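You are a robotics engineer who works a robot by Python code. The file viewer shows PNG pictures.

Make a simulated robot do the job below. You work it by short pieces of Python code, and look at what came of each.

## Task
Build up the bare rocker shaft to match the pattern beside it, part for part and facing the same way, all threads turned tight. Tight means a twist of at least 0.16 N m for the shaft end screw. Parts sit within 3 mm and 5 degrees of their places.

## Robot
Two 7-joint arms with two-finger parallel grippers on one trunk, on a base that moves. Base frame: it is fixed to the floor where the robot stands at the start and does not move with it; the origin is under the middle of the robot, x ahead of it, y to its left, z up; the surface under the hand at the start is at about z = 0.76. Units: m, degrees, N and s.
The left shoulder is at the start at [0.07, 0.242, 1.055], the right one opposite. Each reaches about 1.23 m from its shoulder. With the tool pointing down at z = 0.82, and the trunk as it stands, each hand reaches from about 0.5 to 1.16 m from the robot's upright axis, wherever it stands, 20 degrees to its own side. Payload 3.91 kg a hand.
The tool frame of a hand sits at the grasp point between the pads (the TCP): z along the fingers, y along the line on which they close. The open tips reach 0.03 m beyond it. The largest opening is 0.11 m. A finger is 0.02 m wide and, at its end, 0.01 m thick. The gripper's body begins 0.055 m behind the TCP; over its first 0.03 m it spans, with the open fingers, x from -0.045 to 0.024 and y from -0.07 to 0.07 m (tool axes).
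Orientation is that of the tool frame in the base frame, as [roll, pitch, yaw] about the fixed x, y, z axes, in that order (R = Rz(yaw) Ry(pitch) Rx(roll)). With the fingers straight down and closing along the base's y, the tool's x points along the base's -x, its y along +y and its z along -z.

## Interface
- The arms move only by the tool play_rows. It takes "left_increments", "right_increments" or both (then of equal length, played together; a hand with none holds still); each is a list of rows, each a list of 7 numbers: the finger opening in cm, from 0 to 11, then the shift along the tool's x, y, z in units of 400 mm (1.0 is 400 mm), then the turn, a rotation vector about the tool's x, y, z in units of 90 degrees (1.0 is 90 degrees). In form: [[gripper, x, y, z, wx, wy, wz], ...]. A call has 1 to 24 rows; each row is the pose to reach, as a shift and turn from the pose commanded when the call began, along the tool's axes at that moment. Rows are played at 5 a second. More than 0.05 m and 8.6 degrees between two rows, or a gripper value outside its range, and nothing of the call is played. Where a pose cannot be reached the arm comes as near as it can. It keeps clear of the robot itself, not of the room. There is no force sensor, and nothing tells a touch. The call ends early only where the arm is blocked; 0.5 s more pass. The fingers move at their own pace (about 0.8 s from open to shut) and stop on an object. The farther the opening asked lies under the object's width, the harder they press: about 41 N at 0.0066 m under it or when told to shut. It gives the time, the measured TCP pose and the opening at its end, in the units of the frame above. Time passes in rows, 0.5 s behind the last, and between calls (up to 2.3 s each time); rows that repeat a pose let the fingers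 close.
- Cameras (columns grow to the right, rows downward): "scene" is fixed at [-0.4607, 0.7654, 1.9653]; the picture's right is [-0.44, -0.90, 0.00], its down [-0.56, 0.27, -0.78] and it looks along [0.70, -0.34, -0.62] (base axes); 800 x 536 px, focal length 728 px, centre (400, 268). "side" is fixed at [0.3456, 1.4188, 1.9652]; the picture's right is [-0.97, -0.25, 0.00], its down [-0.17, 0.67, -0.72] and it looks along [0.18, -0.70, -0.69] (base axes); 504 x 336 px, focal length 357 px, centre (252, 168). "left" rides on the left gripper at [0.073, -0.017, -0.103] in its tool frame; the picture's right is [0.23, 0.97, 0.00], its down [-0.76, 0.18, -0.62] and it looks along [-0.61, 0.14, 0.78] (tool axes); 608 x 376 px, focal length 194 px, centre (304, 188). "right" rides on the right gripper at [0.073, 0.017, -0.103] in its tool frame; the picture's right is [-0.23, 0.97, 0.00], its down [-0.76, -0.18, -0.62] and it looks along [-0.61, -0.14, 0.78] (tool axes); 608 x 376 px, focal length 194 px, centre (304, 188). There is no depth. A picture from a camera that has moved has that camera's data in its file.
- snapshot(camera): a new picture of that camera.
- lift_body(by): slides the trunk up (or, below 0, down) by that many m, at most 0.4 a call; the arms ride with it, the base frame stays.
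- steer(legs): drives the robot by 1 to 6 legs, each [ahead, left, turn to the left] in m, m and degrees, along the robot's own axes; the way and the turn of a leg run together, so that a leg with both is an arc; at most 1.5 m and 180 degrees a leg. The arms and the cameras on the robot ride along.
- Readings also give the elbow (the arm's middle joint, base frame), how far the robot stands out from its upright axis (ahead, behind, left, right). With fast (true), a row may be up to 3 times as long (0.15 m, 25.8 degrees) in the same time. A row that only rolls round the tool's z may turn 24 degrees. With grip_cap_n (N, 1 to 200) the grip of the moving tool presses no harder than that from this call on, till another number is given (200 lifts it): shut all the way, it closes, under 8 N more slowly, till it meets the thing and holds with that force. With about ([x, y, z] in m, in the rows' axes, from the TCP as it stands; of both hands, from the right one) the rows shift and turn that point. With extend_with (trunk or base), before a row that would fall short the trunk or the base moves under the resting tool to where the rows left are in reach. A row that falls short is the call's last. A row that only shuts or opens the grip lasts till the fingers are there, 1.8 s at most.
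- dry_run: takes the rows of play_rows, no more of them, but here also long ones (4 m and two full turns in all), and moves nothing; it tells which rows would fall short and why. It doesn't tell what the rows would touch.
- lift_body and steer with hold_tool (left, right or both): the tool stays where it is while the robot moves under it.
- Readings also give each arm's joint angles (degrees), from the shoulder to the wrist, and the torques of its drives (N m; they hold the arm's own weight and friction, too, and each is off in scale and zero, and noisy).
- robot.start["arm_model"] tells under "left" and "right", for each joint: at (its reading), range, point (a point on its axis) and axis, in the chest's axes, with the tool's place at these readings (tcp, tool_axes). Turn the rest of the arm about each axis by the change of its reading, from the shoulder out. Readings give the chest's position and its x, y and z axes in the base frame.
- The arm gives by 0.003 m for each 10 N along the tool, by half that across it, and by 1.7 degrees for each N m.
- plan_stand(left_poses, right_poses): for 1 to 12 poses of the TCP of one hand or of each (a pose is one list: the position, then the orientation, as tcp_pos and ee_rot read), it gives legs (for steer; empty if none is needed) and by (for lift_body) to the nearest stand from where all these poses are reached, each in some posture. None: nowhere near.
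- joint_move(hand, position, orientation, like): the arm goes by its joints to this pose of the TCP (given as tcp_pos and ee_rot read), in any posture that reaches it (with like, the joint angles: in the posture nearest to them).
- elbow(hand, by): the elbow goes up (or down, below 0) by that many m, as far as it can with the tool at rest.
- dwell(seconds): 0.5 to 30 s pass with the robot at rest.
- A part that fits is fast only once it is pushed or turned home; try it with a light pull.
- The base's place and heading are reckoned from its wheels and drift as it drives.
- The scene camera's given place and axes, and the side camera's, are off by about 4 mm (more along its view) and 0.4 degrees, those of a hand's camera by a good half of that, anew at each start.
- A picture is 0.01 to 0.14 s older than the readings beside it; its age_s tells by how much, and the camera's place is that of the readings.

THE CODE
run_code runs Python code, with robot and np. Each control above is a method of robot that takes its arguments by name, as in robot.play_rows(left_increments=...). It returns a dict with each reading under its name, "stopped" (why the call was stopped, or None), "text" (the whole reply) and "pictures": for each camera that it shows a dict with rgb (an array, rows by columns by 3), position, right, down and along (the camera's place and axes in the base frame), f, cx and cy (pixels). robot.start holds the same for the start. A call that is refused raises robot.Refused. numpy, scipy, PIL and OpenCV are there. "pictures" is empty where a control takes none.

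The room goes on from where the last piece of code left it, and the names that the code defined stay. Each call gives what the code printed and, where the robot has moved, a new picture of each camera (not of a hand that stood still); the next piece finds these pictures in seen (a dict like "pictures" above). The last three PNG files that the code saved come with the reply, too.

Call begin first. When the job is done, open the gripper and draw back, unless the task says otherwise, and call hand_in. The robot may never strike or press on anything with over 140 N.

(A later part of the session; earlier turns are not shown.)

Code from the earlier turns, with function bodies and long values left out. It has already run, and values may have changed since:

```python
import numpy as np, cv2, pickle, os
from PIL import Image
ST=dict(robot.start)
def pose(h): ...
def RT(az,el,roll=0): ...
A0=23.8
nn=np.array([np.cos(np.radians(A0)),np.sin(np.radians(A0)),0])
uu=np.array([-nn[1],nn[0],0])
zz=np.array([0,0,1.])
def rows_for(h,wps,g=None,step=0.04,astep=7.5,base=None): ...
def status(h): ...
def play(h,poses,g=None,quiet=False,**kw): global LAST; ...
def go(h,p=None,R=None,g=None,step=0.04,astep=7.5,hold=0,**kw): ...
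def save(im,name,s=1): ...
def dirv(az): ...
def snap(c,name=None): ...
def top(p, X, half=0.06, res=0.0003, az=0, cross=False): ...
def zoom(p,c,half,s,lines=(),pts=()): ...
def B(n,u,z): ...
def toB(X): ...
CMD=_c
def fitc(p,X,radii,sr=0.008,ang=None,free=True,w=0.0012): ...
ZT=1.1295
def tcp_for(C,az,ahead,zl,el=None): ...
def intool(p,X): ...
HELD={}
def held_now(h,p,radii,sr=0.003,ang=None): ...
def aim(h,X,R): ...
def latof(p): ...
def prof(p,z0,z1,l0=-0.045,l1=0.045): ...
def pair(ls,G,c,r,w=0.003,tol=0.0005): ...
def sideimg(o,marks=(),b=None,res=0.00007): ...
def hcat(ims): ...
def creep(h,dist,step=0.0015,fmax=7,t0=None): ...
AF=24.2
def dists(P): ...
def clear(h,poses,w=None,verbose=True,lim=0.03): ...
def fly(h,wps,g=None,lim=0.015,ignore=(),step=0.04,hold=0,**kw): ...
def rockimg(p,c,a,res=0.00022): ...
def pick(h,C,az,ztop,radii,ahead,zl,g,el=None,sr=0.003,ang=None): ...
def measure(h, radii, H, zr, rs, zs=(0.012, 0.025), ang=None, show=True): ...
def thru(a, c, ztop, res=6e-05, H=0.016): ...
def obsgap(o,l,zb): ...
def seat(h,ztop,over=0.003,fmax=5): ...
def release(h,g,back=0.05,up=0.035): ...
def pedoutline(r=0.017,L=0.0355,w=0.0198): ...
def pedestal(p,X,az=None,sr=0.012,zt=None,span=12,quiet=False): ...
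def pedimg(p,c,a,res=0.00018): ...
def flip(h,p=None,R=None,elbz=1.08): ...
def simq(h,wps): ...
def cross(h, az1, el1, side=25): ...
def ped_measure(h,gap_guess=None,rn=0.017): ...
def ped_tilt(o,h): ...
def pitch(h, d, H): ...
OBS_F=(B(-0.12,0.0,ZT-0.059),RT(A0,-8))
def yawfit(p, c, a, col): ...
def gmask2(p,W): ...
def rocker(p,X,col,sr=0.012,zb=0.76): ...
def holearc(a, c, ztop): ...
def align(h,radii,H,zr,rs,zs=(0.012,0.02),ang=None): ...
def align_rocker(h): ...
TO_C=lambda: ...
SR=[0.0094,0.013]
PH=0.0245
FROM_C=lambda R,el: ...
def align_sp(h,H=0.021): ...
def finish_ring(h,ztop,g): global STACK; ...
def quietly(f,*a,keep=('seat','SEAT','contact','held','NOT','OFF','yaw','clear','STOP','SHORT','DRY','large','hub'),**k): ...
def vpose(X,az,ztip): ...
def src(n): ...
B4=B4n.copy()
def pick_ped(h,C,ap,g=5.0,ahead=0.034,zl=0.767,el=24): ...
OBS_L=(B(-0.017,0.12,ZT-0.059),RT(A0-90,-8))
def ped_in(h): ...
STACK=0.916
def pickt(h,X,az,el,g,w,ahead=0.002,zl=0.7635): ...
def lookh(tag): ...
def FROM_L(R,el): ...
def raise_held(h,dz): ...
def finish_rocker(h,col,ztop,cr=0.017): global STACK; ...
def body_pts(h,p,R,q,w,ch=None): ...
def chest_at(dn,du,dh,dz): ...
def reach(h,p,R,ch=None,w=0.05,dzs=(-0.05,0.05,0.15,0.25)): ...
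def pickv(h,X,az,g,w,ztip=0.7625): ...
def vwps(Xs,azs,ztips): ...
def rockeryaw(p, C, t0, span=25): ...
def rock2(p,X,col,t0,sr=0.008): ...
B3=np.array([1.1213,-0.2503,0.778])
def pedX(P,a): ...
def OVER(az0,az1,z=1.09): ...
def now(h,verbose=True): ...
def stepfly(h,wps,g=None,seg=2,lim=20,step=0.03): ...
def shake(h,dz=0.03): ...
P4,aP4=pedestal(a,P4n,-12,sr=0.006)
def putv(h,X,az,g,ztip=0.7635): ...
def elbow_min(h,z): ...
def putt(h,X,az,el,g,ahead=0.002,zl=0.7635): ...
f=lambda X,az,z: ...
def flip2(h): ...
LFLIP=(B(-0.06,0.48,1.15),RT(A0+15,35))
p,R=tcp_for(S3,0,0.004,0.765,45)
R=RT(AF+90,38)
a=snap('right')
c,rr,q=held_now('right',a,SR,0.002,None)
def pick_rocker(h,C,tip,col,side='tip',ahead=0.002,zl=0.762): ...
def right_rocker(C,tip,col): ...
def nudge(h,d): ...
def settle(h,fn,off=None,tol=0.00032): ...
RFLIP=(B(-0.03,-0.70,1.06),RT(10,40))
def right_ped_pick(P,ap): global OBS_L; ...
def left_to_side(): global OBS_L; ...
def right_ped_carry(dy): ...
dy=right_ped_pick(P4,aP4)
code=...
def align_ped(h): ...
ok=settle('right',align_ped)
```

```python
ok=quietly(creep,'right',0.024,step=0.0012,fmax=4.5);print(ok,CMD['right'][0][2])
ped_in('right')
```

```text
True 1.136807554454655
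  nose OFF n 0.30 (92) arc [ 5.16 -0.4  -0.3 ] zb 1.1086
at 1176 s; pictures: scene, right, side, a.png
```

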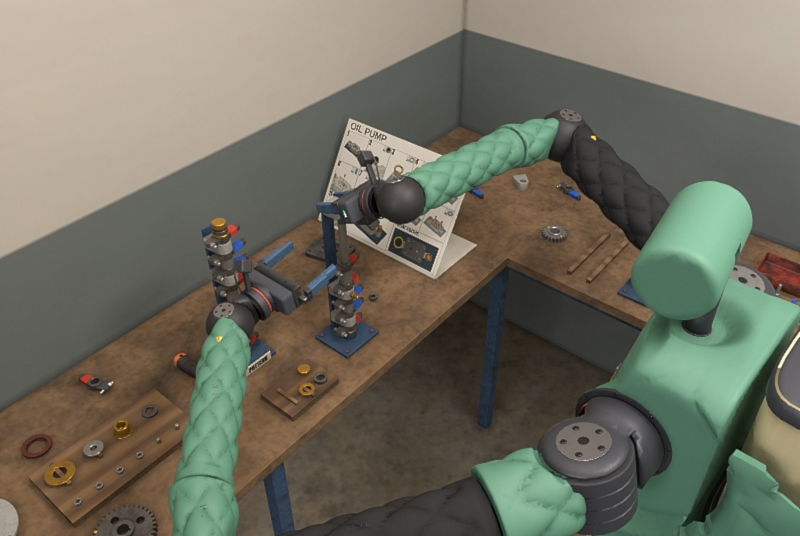

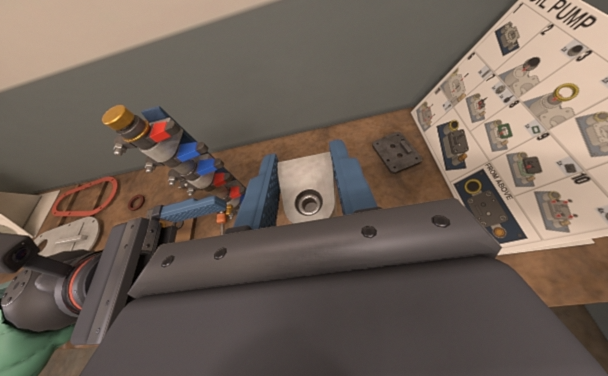

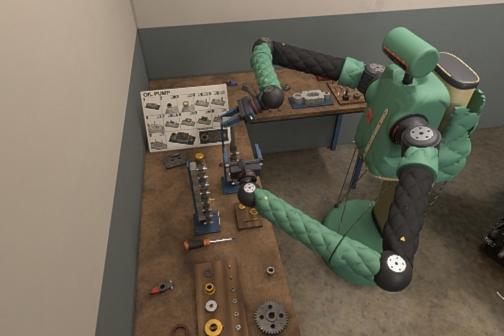

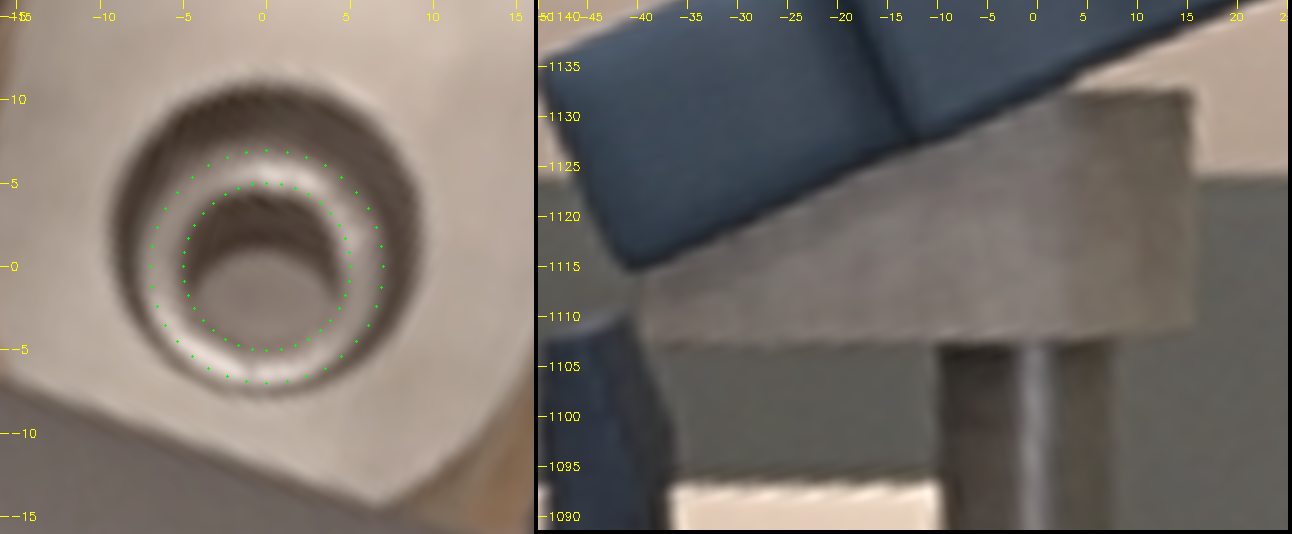

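```python
code='''
def finish_ped(ztop):
    global STACK
    fly('left',[(B(-0.03,0.17,ZT-0.059),None)],quiet=True)
    hit=seat('right',ztop,seg=0.035,step=0.006)
    z=(pose('right')[0]+CMD['right'][1]@HELD['right'])[2];print('seat z',z)
    if z>ztop+0.004: print('NOT DOWN');return False
    go('right',CMD['right'][0]+0.001*zz,quiet=True)
    release('right',5.0,0.07,0.02);STACK=ztop
    a=snap('right');c,t=pedestal(a,B(0,0,ztop),AF,sr=0.002,zt=ztop);print('yaw',t-AF);save(pedimg(a,c,t),'a.png');return True
'''
open('lib40.py','w').write(code);exec(code)
print(quietly(finish_ped,1.012))
```

```text
clear {'pattern': (48, 'body', 0)} of 2 margin 38
  clear {'shaft': (4, 'finger', 0), 'stack': (9, 'finger', 3)} of 4 margin 27
 z 1.0156 F n,u,z [-0.5  0.8  5.4] err [ 0.3 -0.3  2.6]
contact
  seat ref z 1.01175
seat z 1.014392445545343
yaw -0.5
True
at 1189 s; pictures: scene, right, left, side, a.png
```

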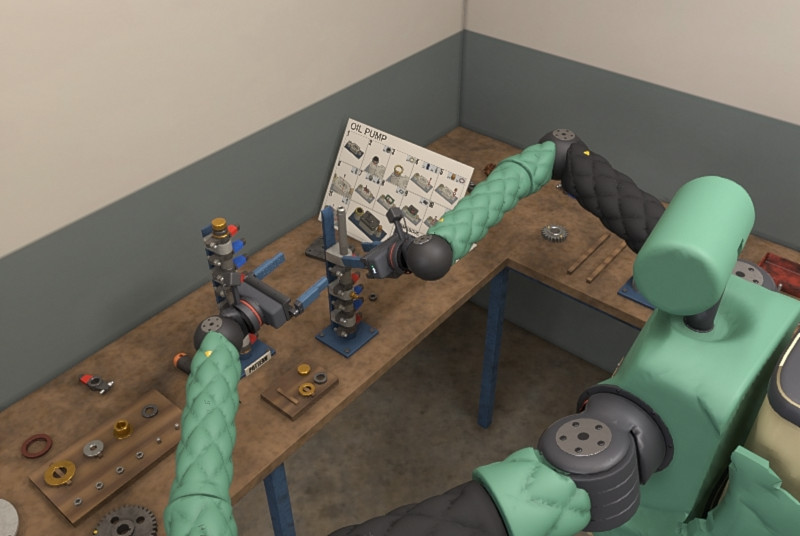

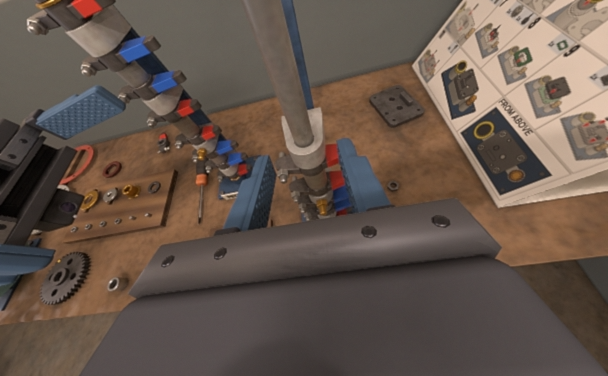

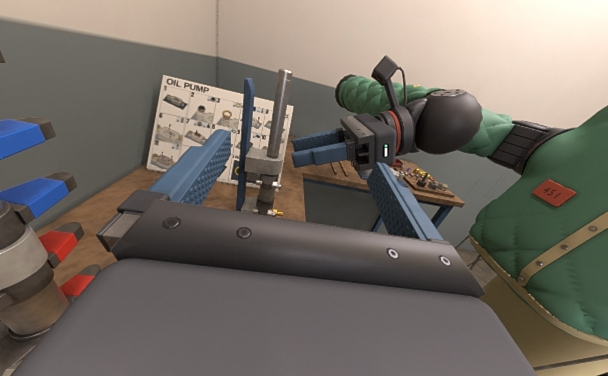

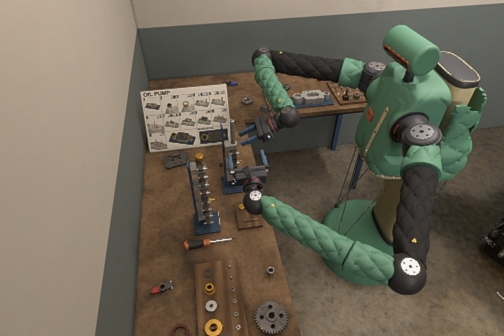

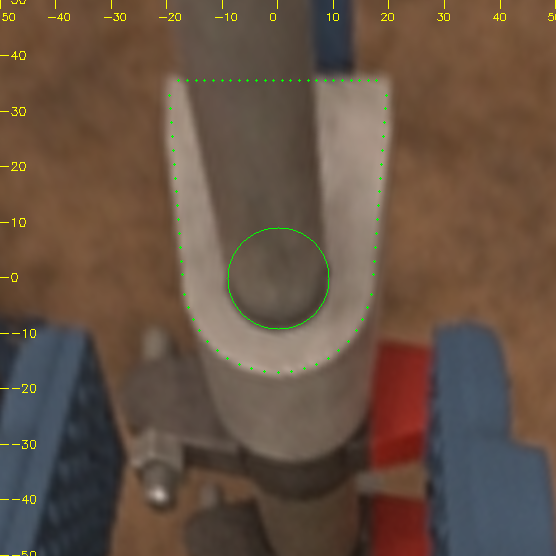

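```python
code='''
def right_front_to_corner():
    fly('right',[(B(-0.12,-0.10,1.10),RT(A0,20)),(B(-0.12,-0.35,1.17),RT(10,30)),(B(-0.08,-0.58,1.14),RT(8,36)),RFLIP],g=4.6,quiet=True)
def left_to_front():
    fly('left',[(B(-0.08,0.28,1.10),RT(A0-75,15)),(B(-0.07,0.42,1.15),RT(A0-30,35)),LFLIP],g=4.5,quiet=True)
    if ST['left_joint angles'][5]>0: flip2('left')
    fly('left',[(B(-0.07,0.30,1.15),RT(A0+10,10)),(B(-0.11,0.12,1.10),RT(A0,-5)),OBS_F],g=11,hold=1)
def right_rocker(C,tip,col,first=True):
    az=tip-180;p,R=tcp_for(C,az,0.002,0.762,45)
    fly('right',(TO_C() if first else [])+[(np.array([C[0]-0.06,C[1]+(0.03 if C[1]<-0.4 else -0.02),0.98]),RT(az,45)),(p+0.04*zz-0.025*dirv(az),R)],g=4.6,hold=1,quiet=True)
    C,t=rock2(snap('right'),C,col,tip);t=(t-tip+180)%360-180+tip
    if abs(t-tip)>5: raise RuntimeError('yaw')
    dy=pick_rocker('right',C,(t+tip)/2,col)
    if abs(dy)>6: raise RuntimeError('yaw in hand')
    R=RT(AF+90-dy-1.0,34)
    fly('right',[(CMD['right'][0]+0.1*zz,None)]+FROM_C(R,34)[0 if C[1]<-0.35 else 1:],step=0.035,quiet=True)
    if ST['right_grip_width']<0.028: raise RuntimeError('lost')
    go('right',aim('right',B(0.001,0.0,ZT+0.018+0.003),R),step=0.008,hold=1,quiet=True)
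    return settle('right',align_rocker)
'''
open('lib41.py','w').write(code);exec(code)
right_front_to_corner();flip2('right');left_to_front()
ok=right_rocker(B4,180,'blue',first=False);print(ok);status('right')
```

```text
clear {'shaft': (35, 'finger', 0), 'stack': (28, 'finger', 0)} of 21 margin 6
  like [  93.   85.  -83.  107. -117.   59.   41.] margin 37
right pos [ 0.9563 -0.3172  1.0593] err mm [-0.5 -0.1 -0.7] deg [ 0.1  0.  -0. ] w 0.0462 q [ 100.   85.  -89.  107. -117.   59.   41.] elb [ 0.43 -0.67  1.1 ]
  clear {} of 17 margin 21
  like [ 105.   83.  -85.  124.   56.  -75. -121.] margin 20
left pos [0.4563 0.7479 1.1521] err mm [ 1.4 -0.   2.1] deg [ 0.2 -0.1 -0. ] w 0.0447 q [ 104.   83.  -84.  124.   56.  -75. -121.] elb [-0.14  0.78  1.12]
  clear {} of 14 margin 2
left pos [0.5932 0.2837 1.0699] err mm [-0.5 -0.8 -0.6] deg [-0.1  0.1 -0. ] w 0.1096 q [  88.   37.  -95.  138.  -13. -104.  -89.] elb [0.29 0.69 1.07]
  clear {'bench': (46, 'finger', 8)} of 9 margin 37
  rocker [ 0.9842 -0.5028  0.778 ] dia [18.4 29.7] 0.66 tip az -181.0 (centroid -181.6)
  clear {'bench': (40, 'finger', 1)} of 2 margin 18
  seen [-0.  -0.8  0. ] [18.2 29.9] 0.73
  shake widths 0.0296 0.0296
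  in hand [0.003 0.    0.019] [ 0.003  -0.0001  0.019 ] [18.4 29.6] 0.64 w 0.0296 0.0296
  yaw in hand 0.5
  clear {'shaft': (43, 'finger', 32)} of 33 margin 22
  obs shaft [ 0.6 17.7 76.9] part [  0.   29.3 132.8] | arc x -0.5 y -0.6 (4.0) | OFF n 0.37 u 0.54 gap 3.1
  obs shaft [ 0.4 17.7 78.4] part [ -0.2  29.3 131.6] | arc x -0.6 y -0.5 (3.6) | OFF n 0.46 u 0.59 gap 3.4
  obs shaft [ 0.4 17.7 80.9] part [  0.8  29.4 115.3] | arc x 0.6 y -0.4 (3.8) | OFF n -0.52 u -0.39 gap 3.1
  obs shaft [ 0.4 17.7 83. ] part [ -0.1  29.4 117.1] | arc x -0.4 y -0.8 (3.2) | OFF n 0.29 u 0.45 gap 2.7
  obs shaft [ 0.4 17.7 82.5] part [  0.1  29.5 109.5] | arc x 0.1 y -1.0 (3.4) | OFF n -0.19 u 0.32 gap 2.6
True
right pos [0.71   0.3204 1.1579] err mm [ 0.6  1.5 -0.7] deg [ 0.1  0.2 -0.1] w 0.0296 q [ 89.  36. -70. 100. -62.  59. -30.] elb [ 0.69 -0.3   1.1 ]
at 1242 s; pictures: scene, right, left, side, g.png, a.png
```

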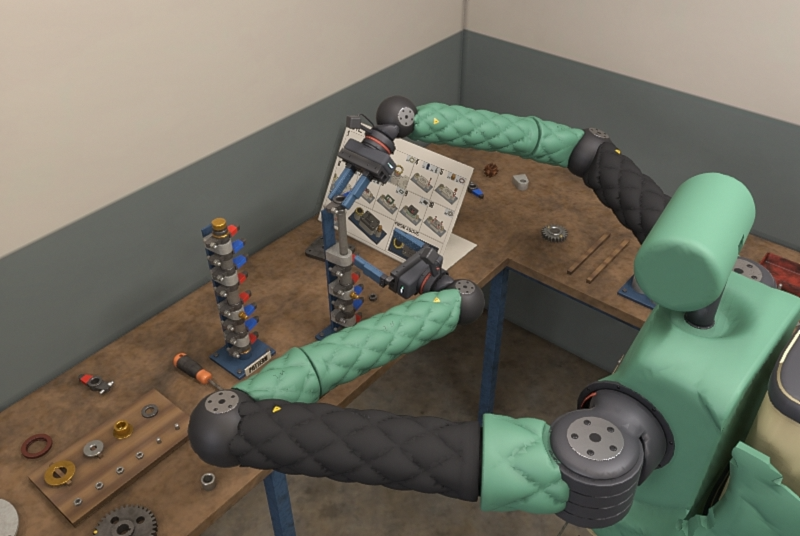

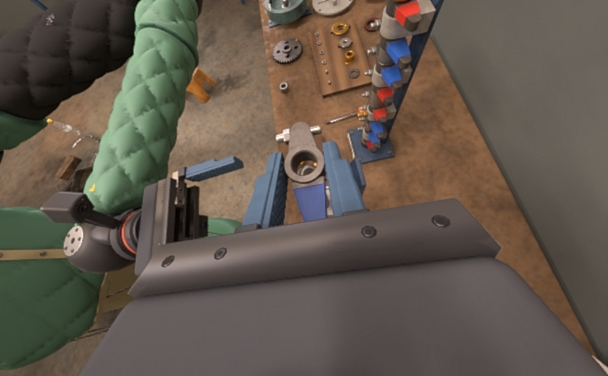

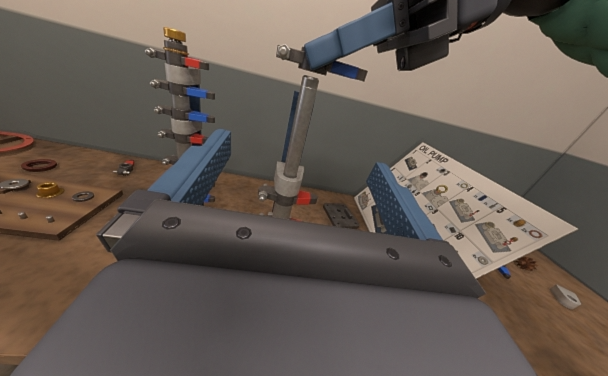

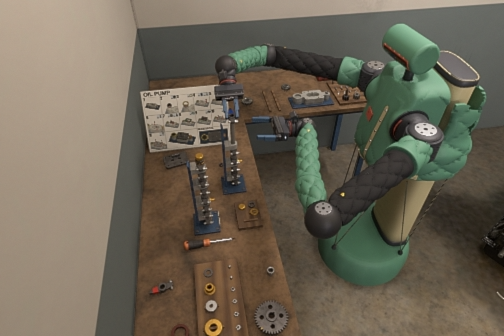

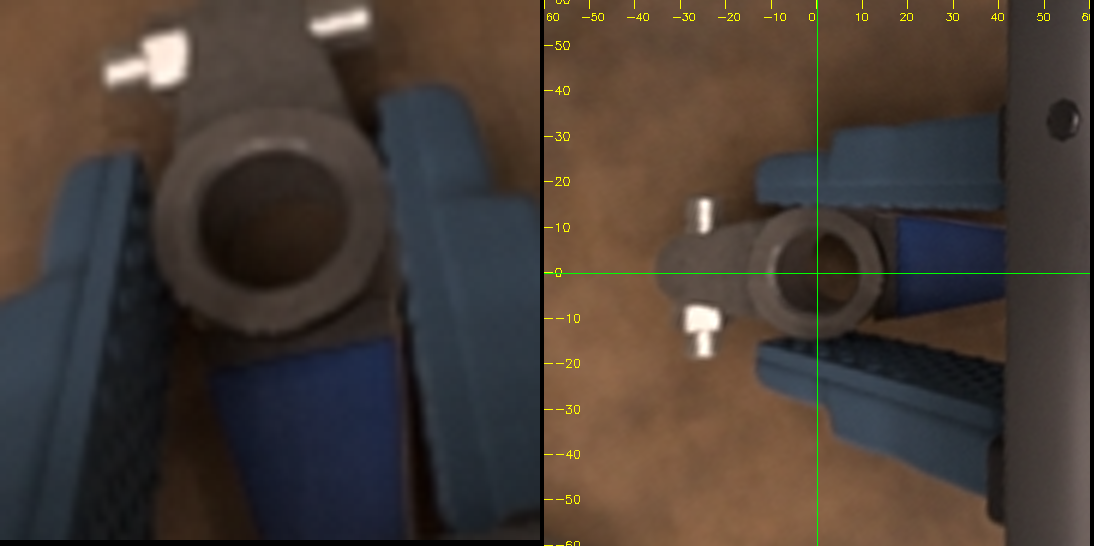

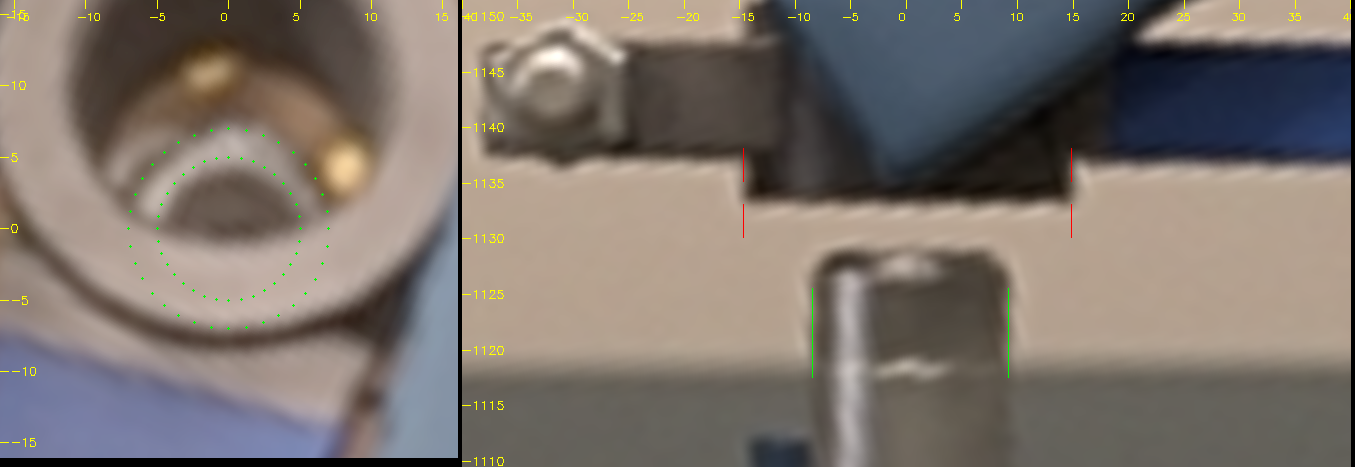

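```python
print(quietly(finish_rocker,'right','blue',1.030,0.018));status('right')
```

```text
clear {'shaft': (3, 'finger', 0), 'stack': (4, 'finger', 2), 'other': (15, 'body', 2)} of 3 margin 43
 z 1.0360 F n,u,z [ 1.7 -2.4  7.1] err [-0.2 -0.8  2.5]
contact
  seat ref z 1.0278749999999999
  hub [0.0008 0.0004 1.03  ] [0.015] yaw err -1.1
True
right pos [0.7255 0.2802 1.0789] err mm [ 0.7 -1.8 -1.1] deg [ 0.1  0.2 -0.2] w 0.0554 q [ 84.  40. -71. 102. -63.  58. -34.] elb [ 0.68 -0.34  1.07]
at 1257 s; pictures: scene, right, side, a.png
```

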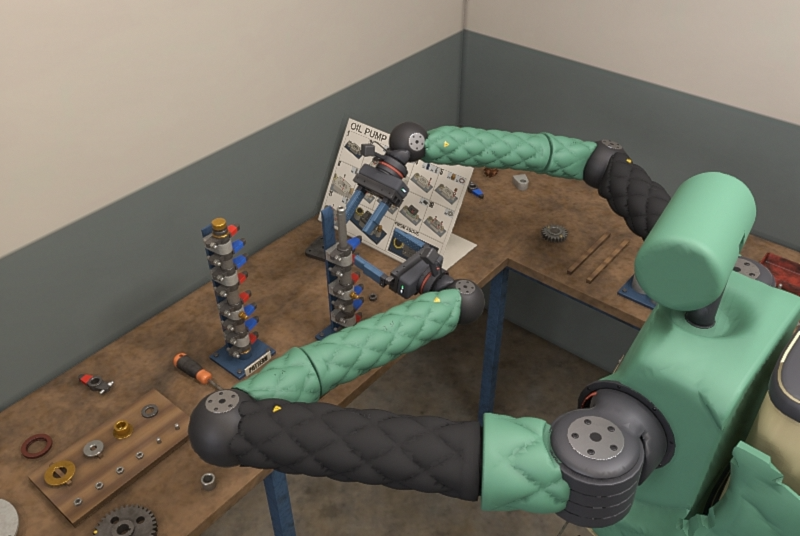

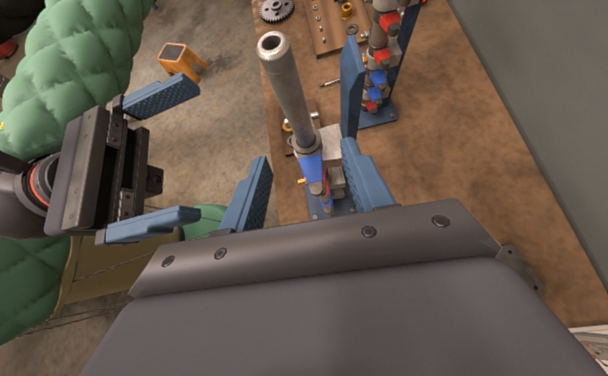

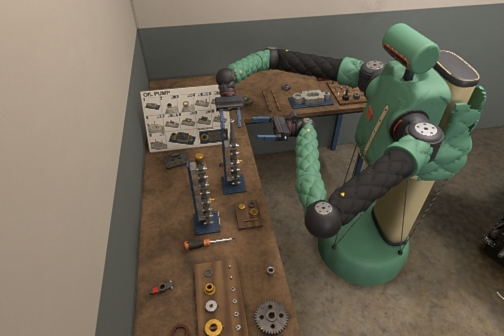

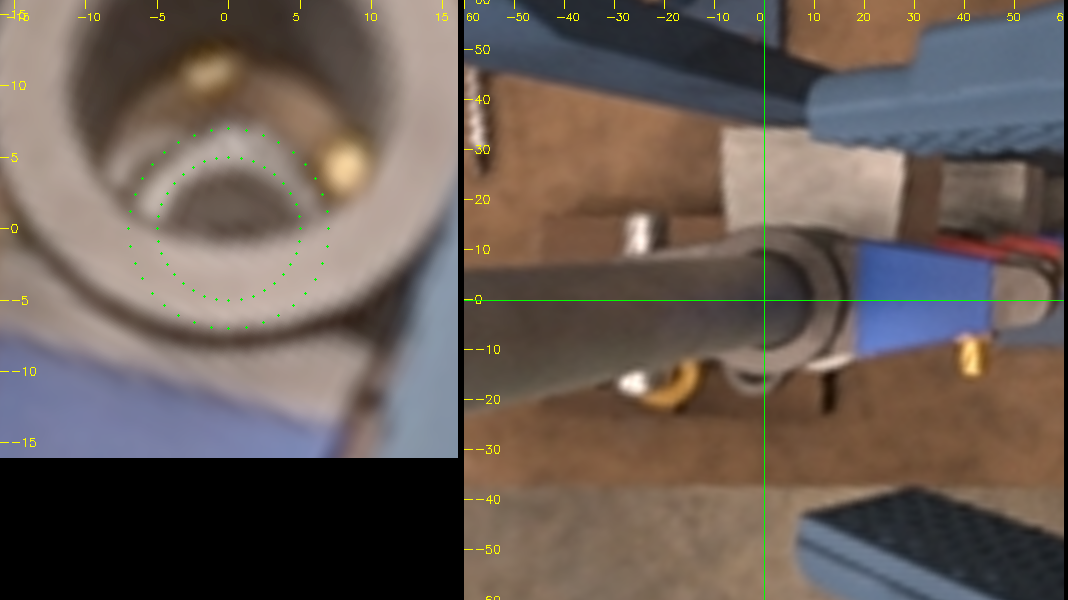

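```python
OBS_F=(B(-0.12,0,ZT-0.059),RT(A0,-8));OBS_R=(B(-0.017,-0.13,ZT-0.059),RT(A0+90,-8))
fly('right',[(B(-0.01,-0.11,1.08),RT(A0+90,20)),OBS_R],g=11,hold=1)
S2=np.array([0.447,0.737,0.782]);azS=A0+15
p,R=tcp_for(S2,azS,0.002,0.765,45)
fly('left',[(B(-0.11,0.12,1.10),RT(A0,0)),(B(-0.08,0.33,1.05),RT(A0+10,25)),(p+0.06*zz-0.02*dirv(azS),R)],g=4.2,hold=1)
a=snap('left');c,rr,q=fitc(a,S2,SR,0.02);print(c,toB(c),rr,q)
save(hcat([zoom(a,(304,160),60,4),top(a,c,half=0.05,res=0.0002,az=A0,cross=True)]),'a.png')
```

```text
clear {'shaft': (37, 'finger', 0), 'stack': (32, 'finger', 0), 'poster': (32, 'fore', 6), 'bench': (41, 'upper', 6), 'other': (10, 'finger', 1)} of 7 margin 40
Traceback (most recent call last):
  File "code162", line 2, in <module>
    fly('right',[(B(-0.01,-0.11,1.08),RT(A0+90,20)),OBS_R],g=11,hold=1)
    ~~~^^^^^^^^^^^^^^^^^^^^^^^^^^^^^^^^^^^^^^^^^^^^^^^^^^^^^^^^^^^^^^^^
RuntimeError: too close {'other': (np.float64(0.01040734119506412), 'finger', 1)}
at 1257 s; pictures: none, as the robot has not moved
```

```python
S2=np.array([0.447,0.737,0.782]);azS=A0+15
p,R=tcp_for(S2,azS,0.002,0.765,45)
fly('left',[(B(-0.11,0.12,1.10),RT(A0,0)),(B(-0.08,0.33,1.05),RT(A0+10,25)),(p+0.06*zz-0.02*dirv(azS),R)],g=4.2,hold=1)
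a=snap('left');c,rr,q=fitc(a,S2,SR,0.02);print(c,toB(c),rr,q)
save(hcat([zoom(a,(304,160),60,4),top(a,c,half=0.05,res=0.0002,az=A0,cross=True)]),'a.png')
elbow_min('right',1.17)
stepfly('right',[(B(-0.01,-0.11,1.08),RT(A0+90,20)),OBS_R],g=11);status('right')
```

```text
clear {'other': (43, 'finger', 0)} of 16 margin 2
left pos [0.4221 0.7171 0.8534] err mm [0.1 0.2 0.1] deg [-0.   0.1 -0. ] w 0.0421 q [  76.   86.  -90.  129.   36.  -62. -104.] elb [-0.16  0.78  1.09]
[0.4494 0.7362 0.782 ] [-0.0692  0.4685  0.782 ] [0.0095 0.013 ] 0.7671232876712328
  worst {'shaft': (54, 'finger'), 'stack': (38, 'finger'), 'poster': (33, 'fore'), 'bench': (60, 'upper')} elb [-0.38 -0.63  0.89]
right pos [0.7389 0.209  1.0712] err mm [ 0.2 -0.7  0.7] deg [-0.3 -0.1  0. ] w 0.11 q [ 55.  44. -48. 104. -31.  45. -70.] elb [ 0.61 -0.4   0.89]
at 1269 s; pictures: scene, right, left, side, a.png
```

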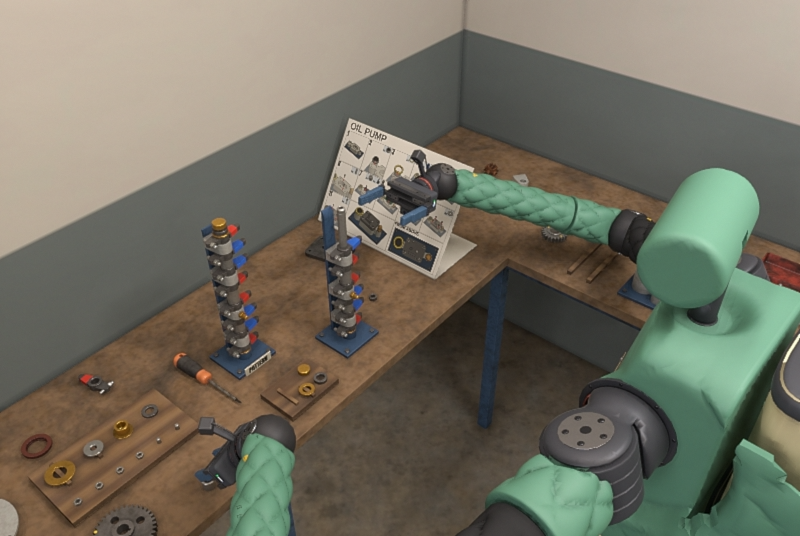

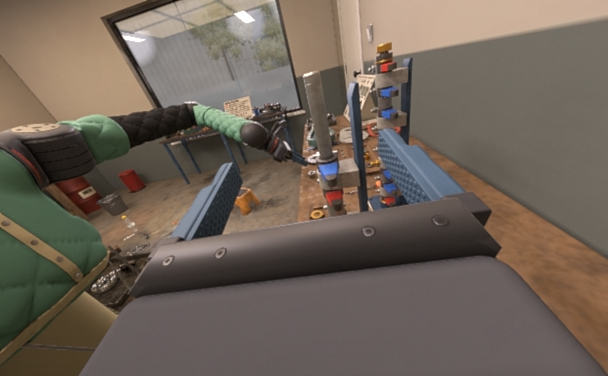

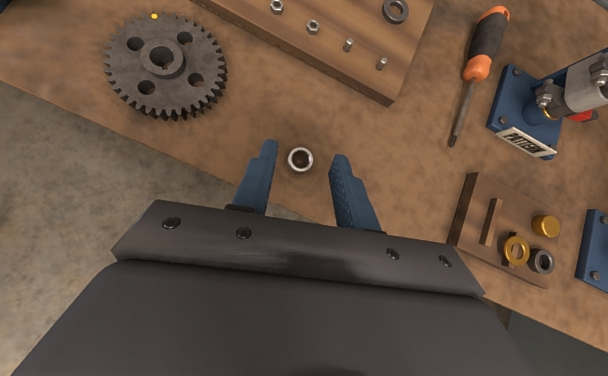

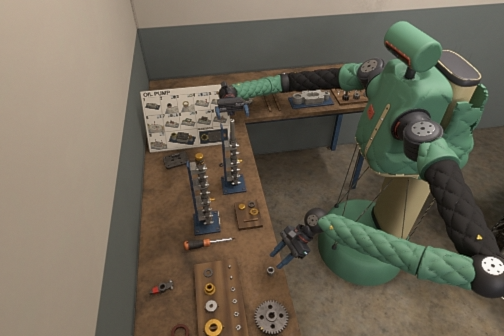

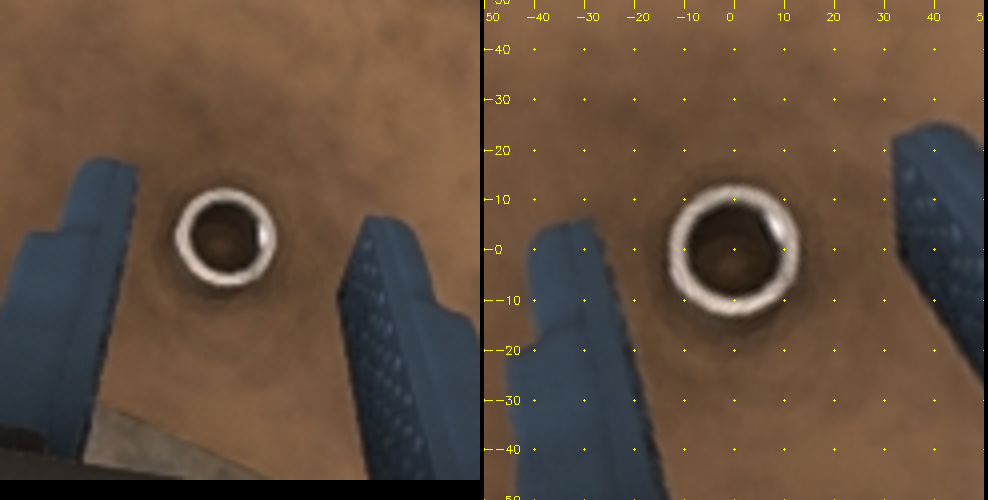

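```python
elbow_min('right',1.08);now('right');status('right')
S2=c
d,c=pick('left',S2,azS,0.782,SR,0.002,0.7625,4.0,el=38)
assert 0.023<ST['left_grip_width']<0.027
a,b=shake('left',0.02);c2,rr,q=held_now('left',b,SR,0.002,None);print(intool(b,c2),HELD['left'])
R=RT(AF,38)
wl=[(CMD['left'][0]+0.08*zz,None),(B(-0.07,0.36,1.05),RT(A0+10,38)),(B(-0.05,0.15,1.19),R),(B(-0.016,0.0,1.19),R)]
ps=rows_for('left',wl+[(aim('left',B(0.0,0,ZT+0.025),R),R),(aim('left',B(0.0,0,1.052),R),R)]);clear('left',ps)
```

```text
now {'shaft': (88, 'finger'), 'stack': (60, 'finger'), 'poster': (35, 'fore')} elb [-0.37 -0.68  1.08]
right pos [0.7394 0.2078 1.0696] err mm [ 0.7 -1.9 -0.9] deg [-0.  0.  0.] w 0.11 q [  86.   52.  -91.  104.   13.   41. -105.] elb [ 0.64 -0.44  1.08]
  seen [0.4493 0.7356 0.782 ] [-0.1 -0.6  0. ] [19.7 25.9] 0.87
left pos [0.437  0.726  0.7887] err mm [-0.3 -0.2 -0.1] deg [-0.1  0.2  0. ] w 0.0401 q [ 64.  83. -87. 125.  18. -58. -93.] elb [-0.14  0.78  1.06]
left pos [0.4371 0.7262 0.7887] err mm [-0.2 -0.  -0.1] deg [-0.2  0.2  0. ] w 0.0245 q [ 64.  83. -87. 125.  18. -58. -93.] elb [-0.14  0.78  1.06]
  in hand [ 0.0043 -0.0003  0.0164] [18.9 25.8] 0.7
  in hand [ 0.0041 -0.0004  0.0161] [18.6 25.9] 0.58
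  lifted [ 0.0043 -0.0001  0.0164] [19.6 25.7] 0.69 w 0.0245
  shake widths 0.0245 0.0245
[ 0.0044 -0.0001  0.0164] [ 0.0043 -0.0001  0.0164]
  clear {'shaft': (1, 'finger', 19), 'stack': (6, 'finger', 21), 'other': (28, 'body', 21)} of 22 margin 13
at 1280 s; pictures: scene, left, side, a.png
```

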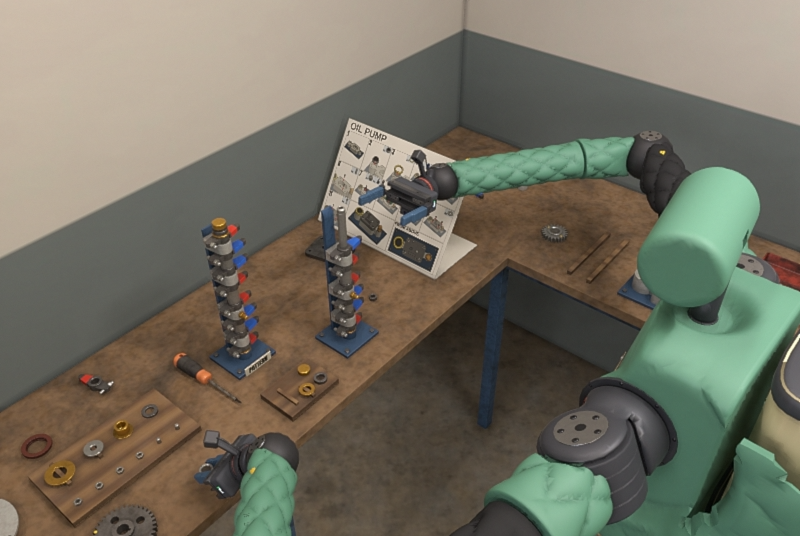

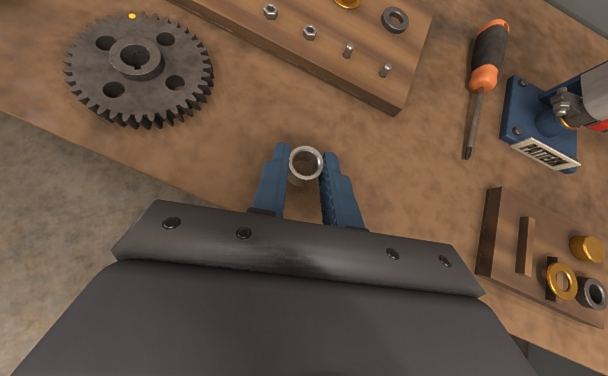

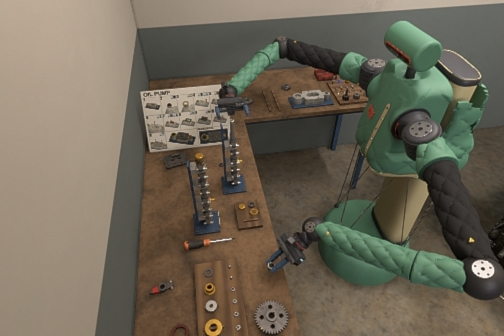

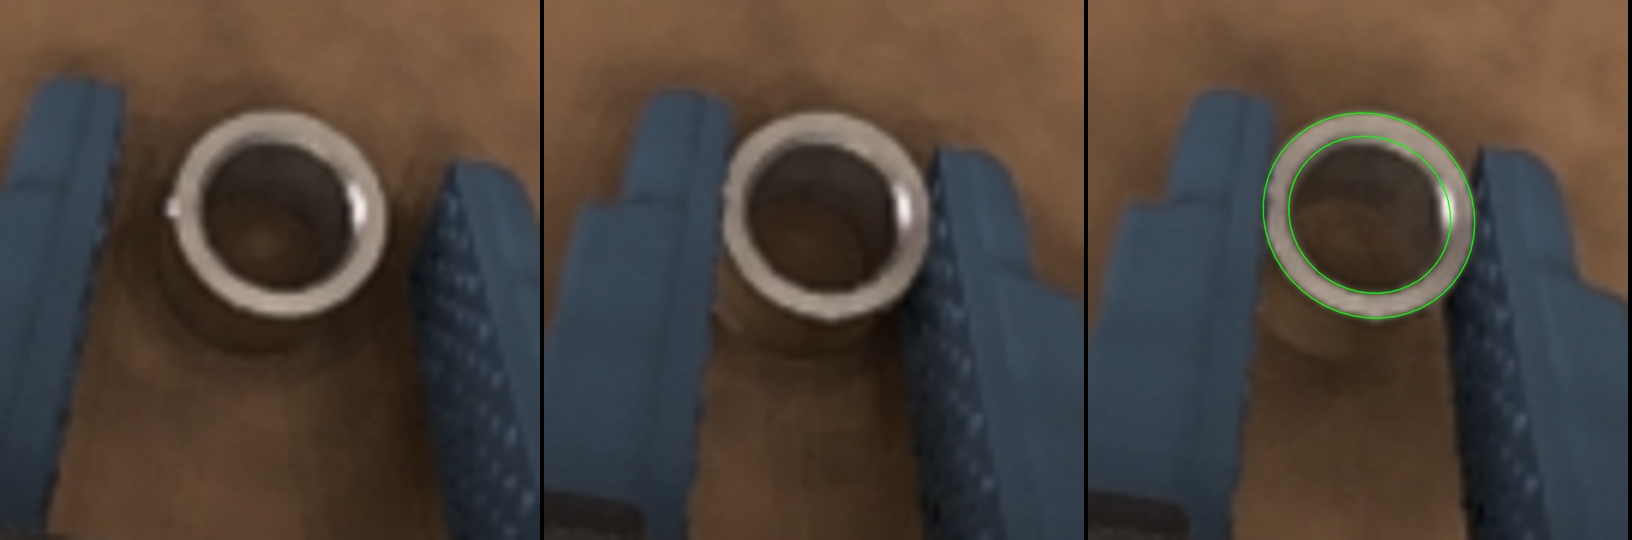

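```python
fly('left',wl,step=0.035)
assert ST['left_grip_width']>0.023
go('left',aim('left',B(0.0,0.0,ZT+0.022+0.003),R),step=0.008,hold=1)
off=align_sp('left',0.022)
```

```text
clear {'shaft': (38, 'finger', 20)} of 22 margin 13
left pos [0.6868 0.3294 1.1907] err mm [-0.4  0.4  0.7] deg [0.  0.1 0.1] w 0.0245 q [  98.   35.  -75.  118.   53.  -97. -102.] elb [0.29 0.68 1.18]
left pos [0.6885 0.3295 1.1609] err mm [ 0.9  0.5 -0.3] deg [0.  0.1 0.1] w 0.0245 q [  96.   35.  -76.  119.   50.  -96. -101.] elb [0.29 0.68 1.17]
  obs shaft [ 1.  17.5  6.3] part [ 0.3 25.5 20. ] | arc x 0.5 y -0.5 (4.4) | OFF n -0.68 u 0.77 gap 2.8
at 1287 s; pictures: scene, left, side, a.png
```

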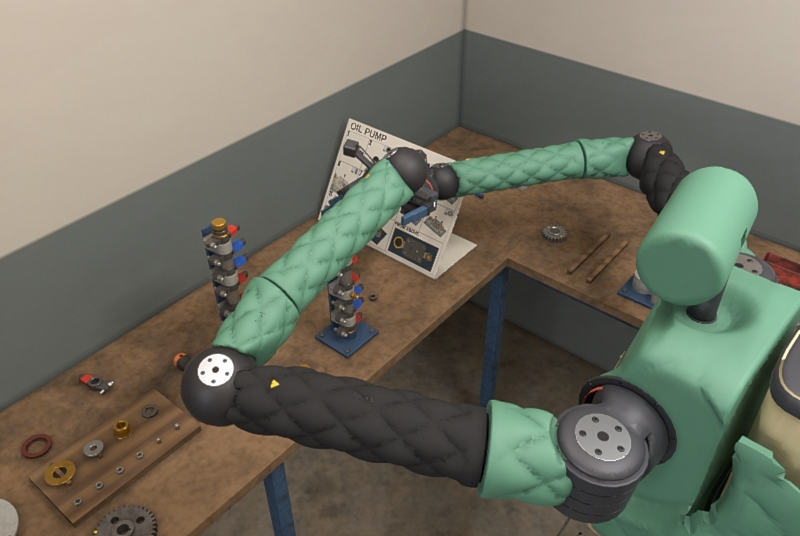

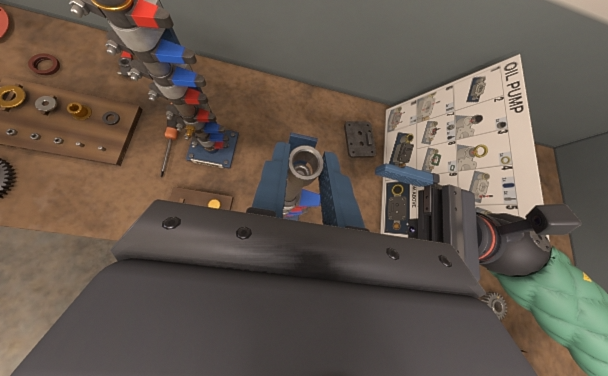

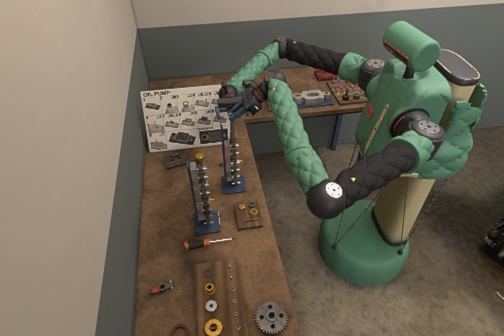

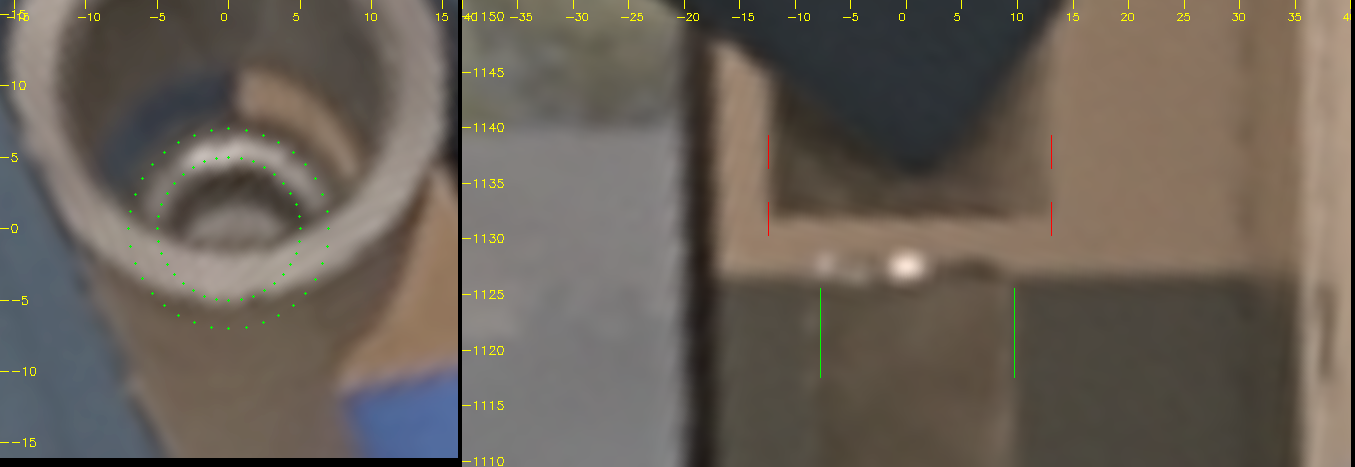

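```python
nudge('left',-0.0005*uu+0.0001*nn-0.001*zz)
off=align_sp('left',0.022)
o=snap('right');im=sideimg(o,b=(-0.02,0.02,ZT-0.035,ZT+0.015),res=0.0001).astype(float);im=np.clip((im-50)*2.6,0,255).astype(np.uint8)
save(hcat([np.array(Image.open('a.png'))[:,:460],im]),'a.png')
for z0,z1 in((0.012,0.02),(0.02,0.03),(0.004,0.011)):
    ls,G=prof(o,ZT-z1,ZT-z0);print(np.round(np.array(pair(ls,G,0.0,0.0089,0.003,0.0003))*[1000,1000,1],2))
```

```text
obs shaft [ 1.2 17.4  8.7] part [ 0.2 25.1 17.9] | arc x 0.5 y -0.4 (4.4) | OFF n -1.06 u 0.89 gap 2.3
[ 0.96 18.    8.42]
[ 0.98 17.6   8.84]
[ 1.18 17.43  9.  ]
at 1288 s; pictures: scene, side, a.png
```

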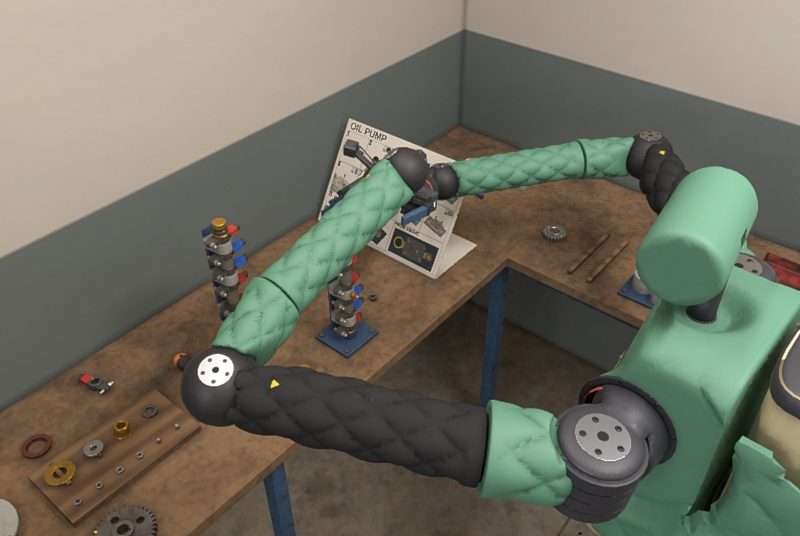

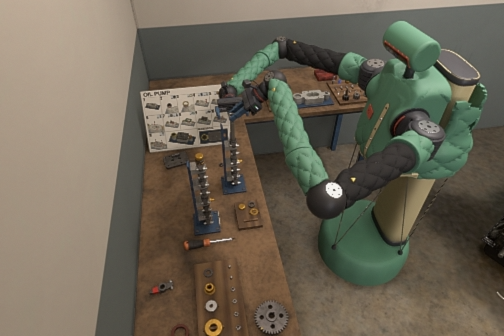

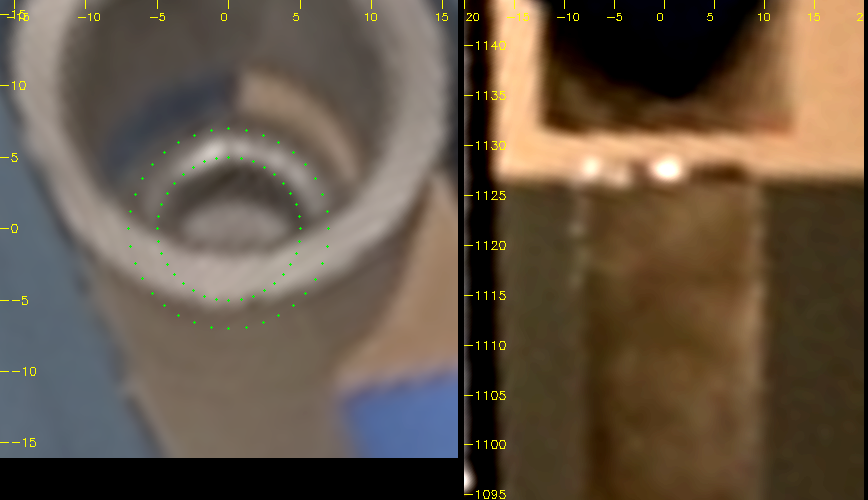

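```python
def arc_only(h,radii):
    a=snap(h);c,rr,q=held_now(h,a,radii,0.002,None);s,x,y=holearc(a,c,ZT);print('  arc x %.1f y %.1f (%.1f)'%(x*1000,y*1000,s));return x,y
for i in range(3):
    nudge('left',-0.0004*uu);x,y=arc_only('left',SR)
    if x<0.00035:break
off=align_sp('left',0.022)
if abs(x)<0.0004 and abs(y+0.0003)<0.0006: print(quietly(finish_ring,'left',1.052,3.4))
status('left')
```

```text
arc x 0.4 y -0.5 (4.8)
  arc x 0.1 y -0.4 (4.2)
  obs shaft [ 1.1 17.3  6.6] part [-0.1 25.3 19.6] | arc x 0.1 y -0.4 (4.1) | OFF n -1.22 u 0.50 gap 2.2
  clear {'shaft': (0, 'finger', 0), 'stack': (6, 'finger', 2), 'other': (32, 'body', 2)} of 3 margin 21
 z 1.0575 F n,u,z [-3.   2.7  4.9] err [-0.3  0.8  1.2]
contact
  seat ref z 1.0508125
True
left pos [0.6508 0.3107 1.0931] err mm [-1.  -0.7 -0.4] deg [0.  0.2 0.2] w 0.0547 q [ 93.  36. -79. 126.  46. -98. -95.] elb [0.29 0.69 1.14]
at 1305 s; pictures: scene, left, side, a.png
```

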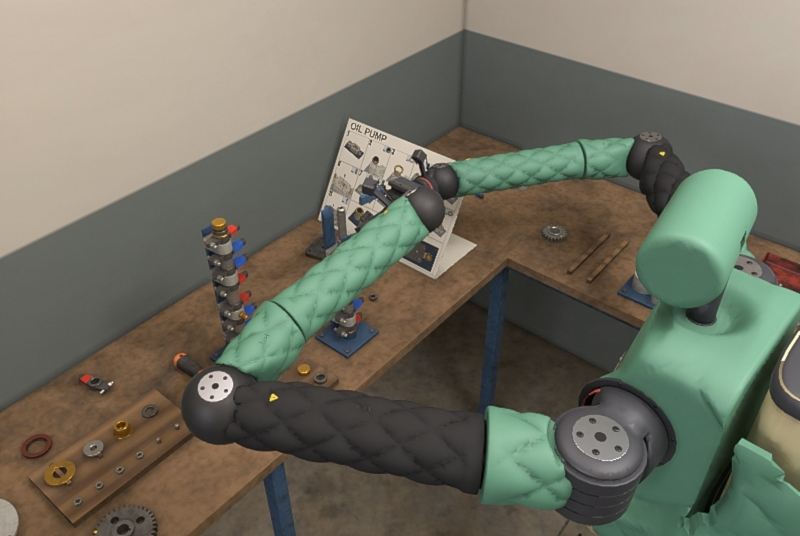

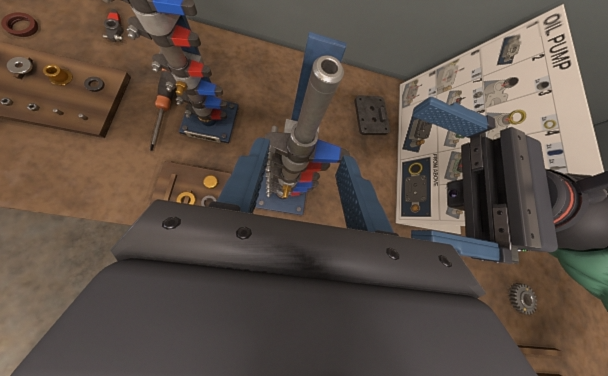

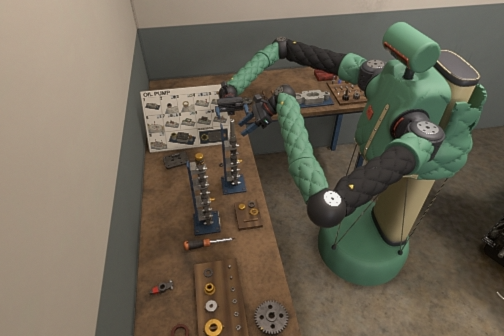

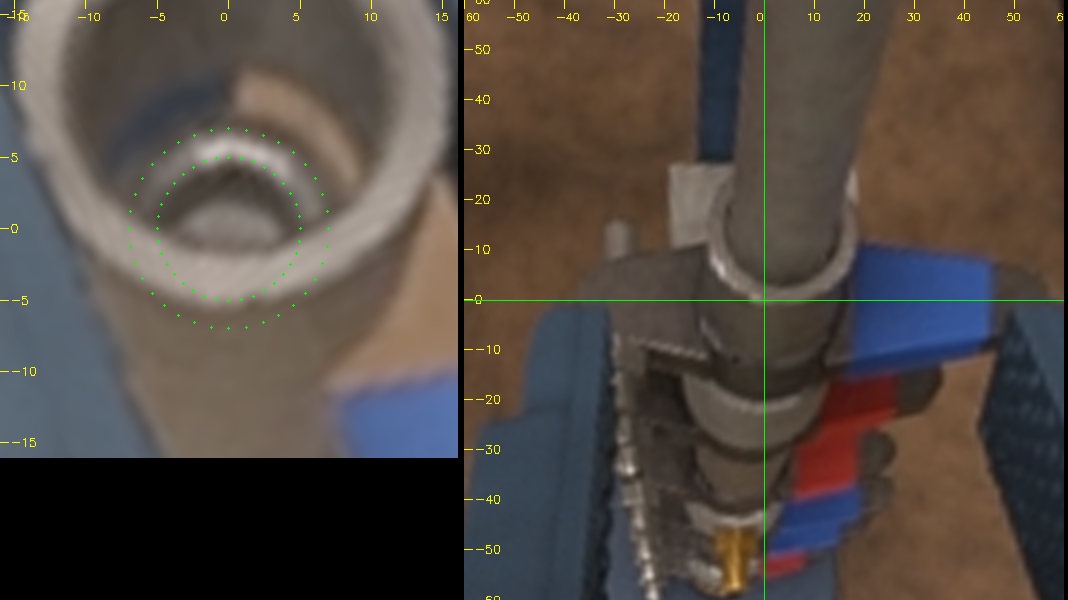

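```python
fly('right',[(B(-0.03,-0.15,1.10),RT(A0+85,25))]+TO_C()[1:],g=4.6,quiet=True)
fly('left',[(B(-0.10,0,1.085),RT(A0,20)),OBS_F],g=11,hold=1,quiet=True)
ok=right_rocker(B3,180,'blue',first=False);print(ok);status('right')
```

```text
clear {'stack': (54, 'finger', 0), 'poster': (43, 'fore', 0), 'other': (53, 'finger', 3)} of 17 margin 1
  clear {'stack': (23, 'finger', 0)} of 7 margin 7
  clear {'bench': (46, 'finger', 11)} of 12 margin 15
  rocker [ 1.1203 -0.2503  0.778 ] dia [19.  29.4] 0.75 tip az -180.1 (centroid -181.8)
  clear {'bench': (40, 'finger', 1)} of 2 margin 15
  seen [1.1 0.3 0. ] [18.7 29.9] 0.6
  shake widths 0.0293 0.0293
  in hand [0.0027 0.0002 0.0186] [0.0028 0.0001 0.0187] [18.4 29.2] 0.6 w 0.0293 0.0293
  yaw in hand 0.1
  clear {'shaft': (43, 'finger', 31)} of 32 margin 17
  obs shaft [ 0.3 17.7 97.2] part [  0.2  29.5 151.2] | arc x -0.6 y 0.0 (3.4) | OFF n 0.62 u 0.01 gap 2.9
  obs shaft [ 0.3 17.6 87.9] part [  0.2  29.5 143.6] | arc x -0.5 y 0.0 (4.2) | OFF n 0.50 u 0.08 gap 3.0
  obs shaft [ 0.3 17.6 85.2] part [  0.2  29.5 145. ] | arc x 0.1 y -0.6 (3.7) | OFF n -0.12 u 0.08 gap 2.3
True
right pos [0.7094 0.3198 1.1574] err mm [ 0.9  0.  -1.2] deg [-0.   0.1 -0.3] w 0.0293 q [ 112.   37. -101.  100.  -35.   44.  -47.] elb [ 0.65 -0.32  1.27]
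at 1337 s; pictures: scene, right, left, side, g.png, a.png
```

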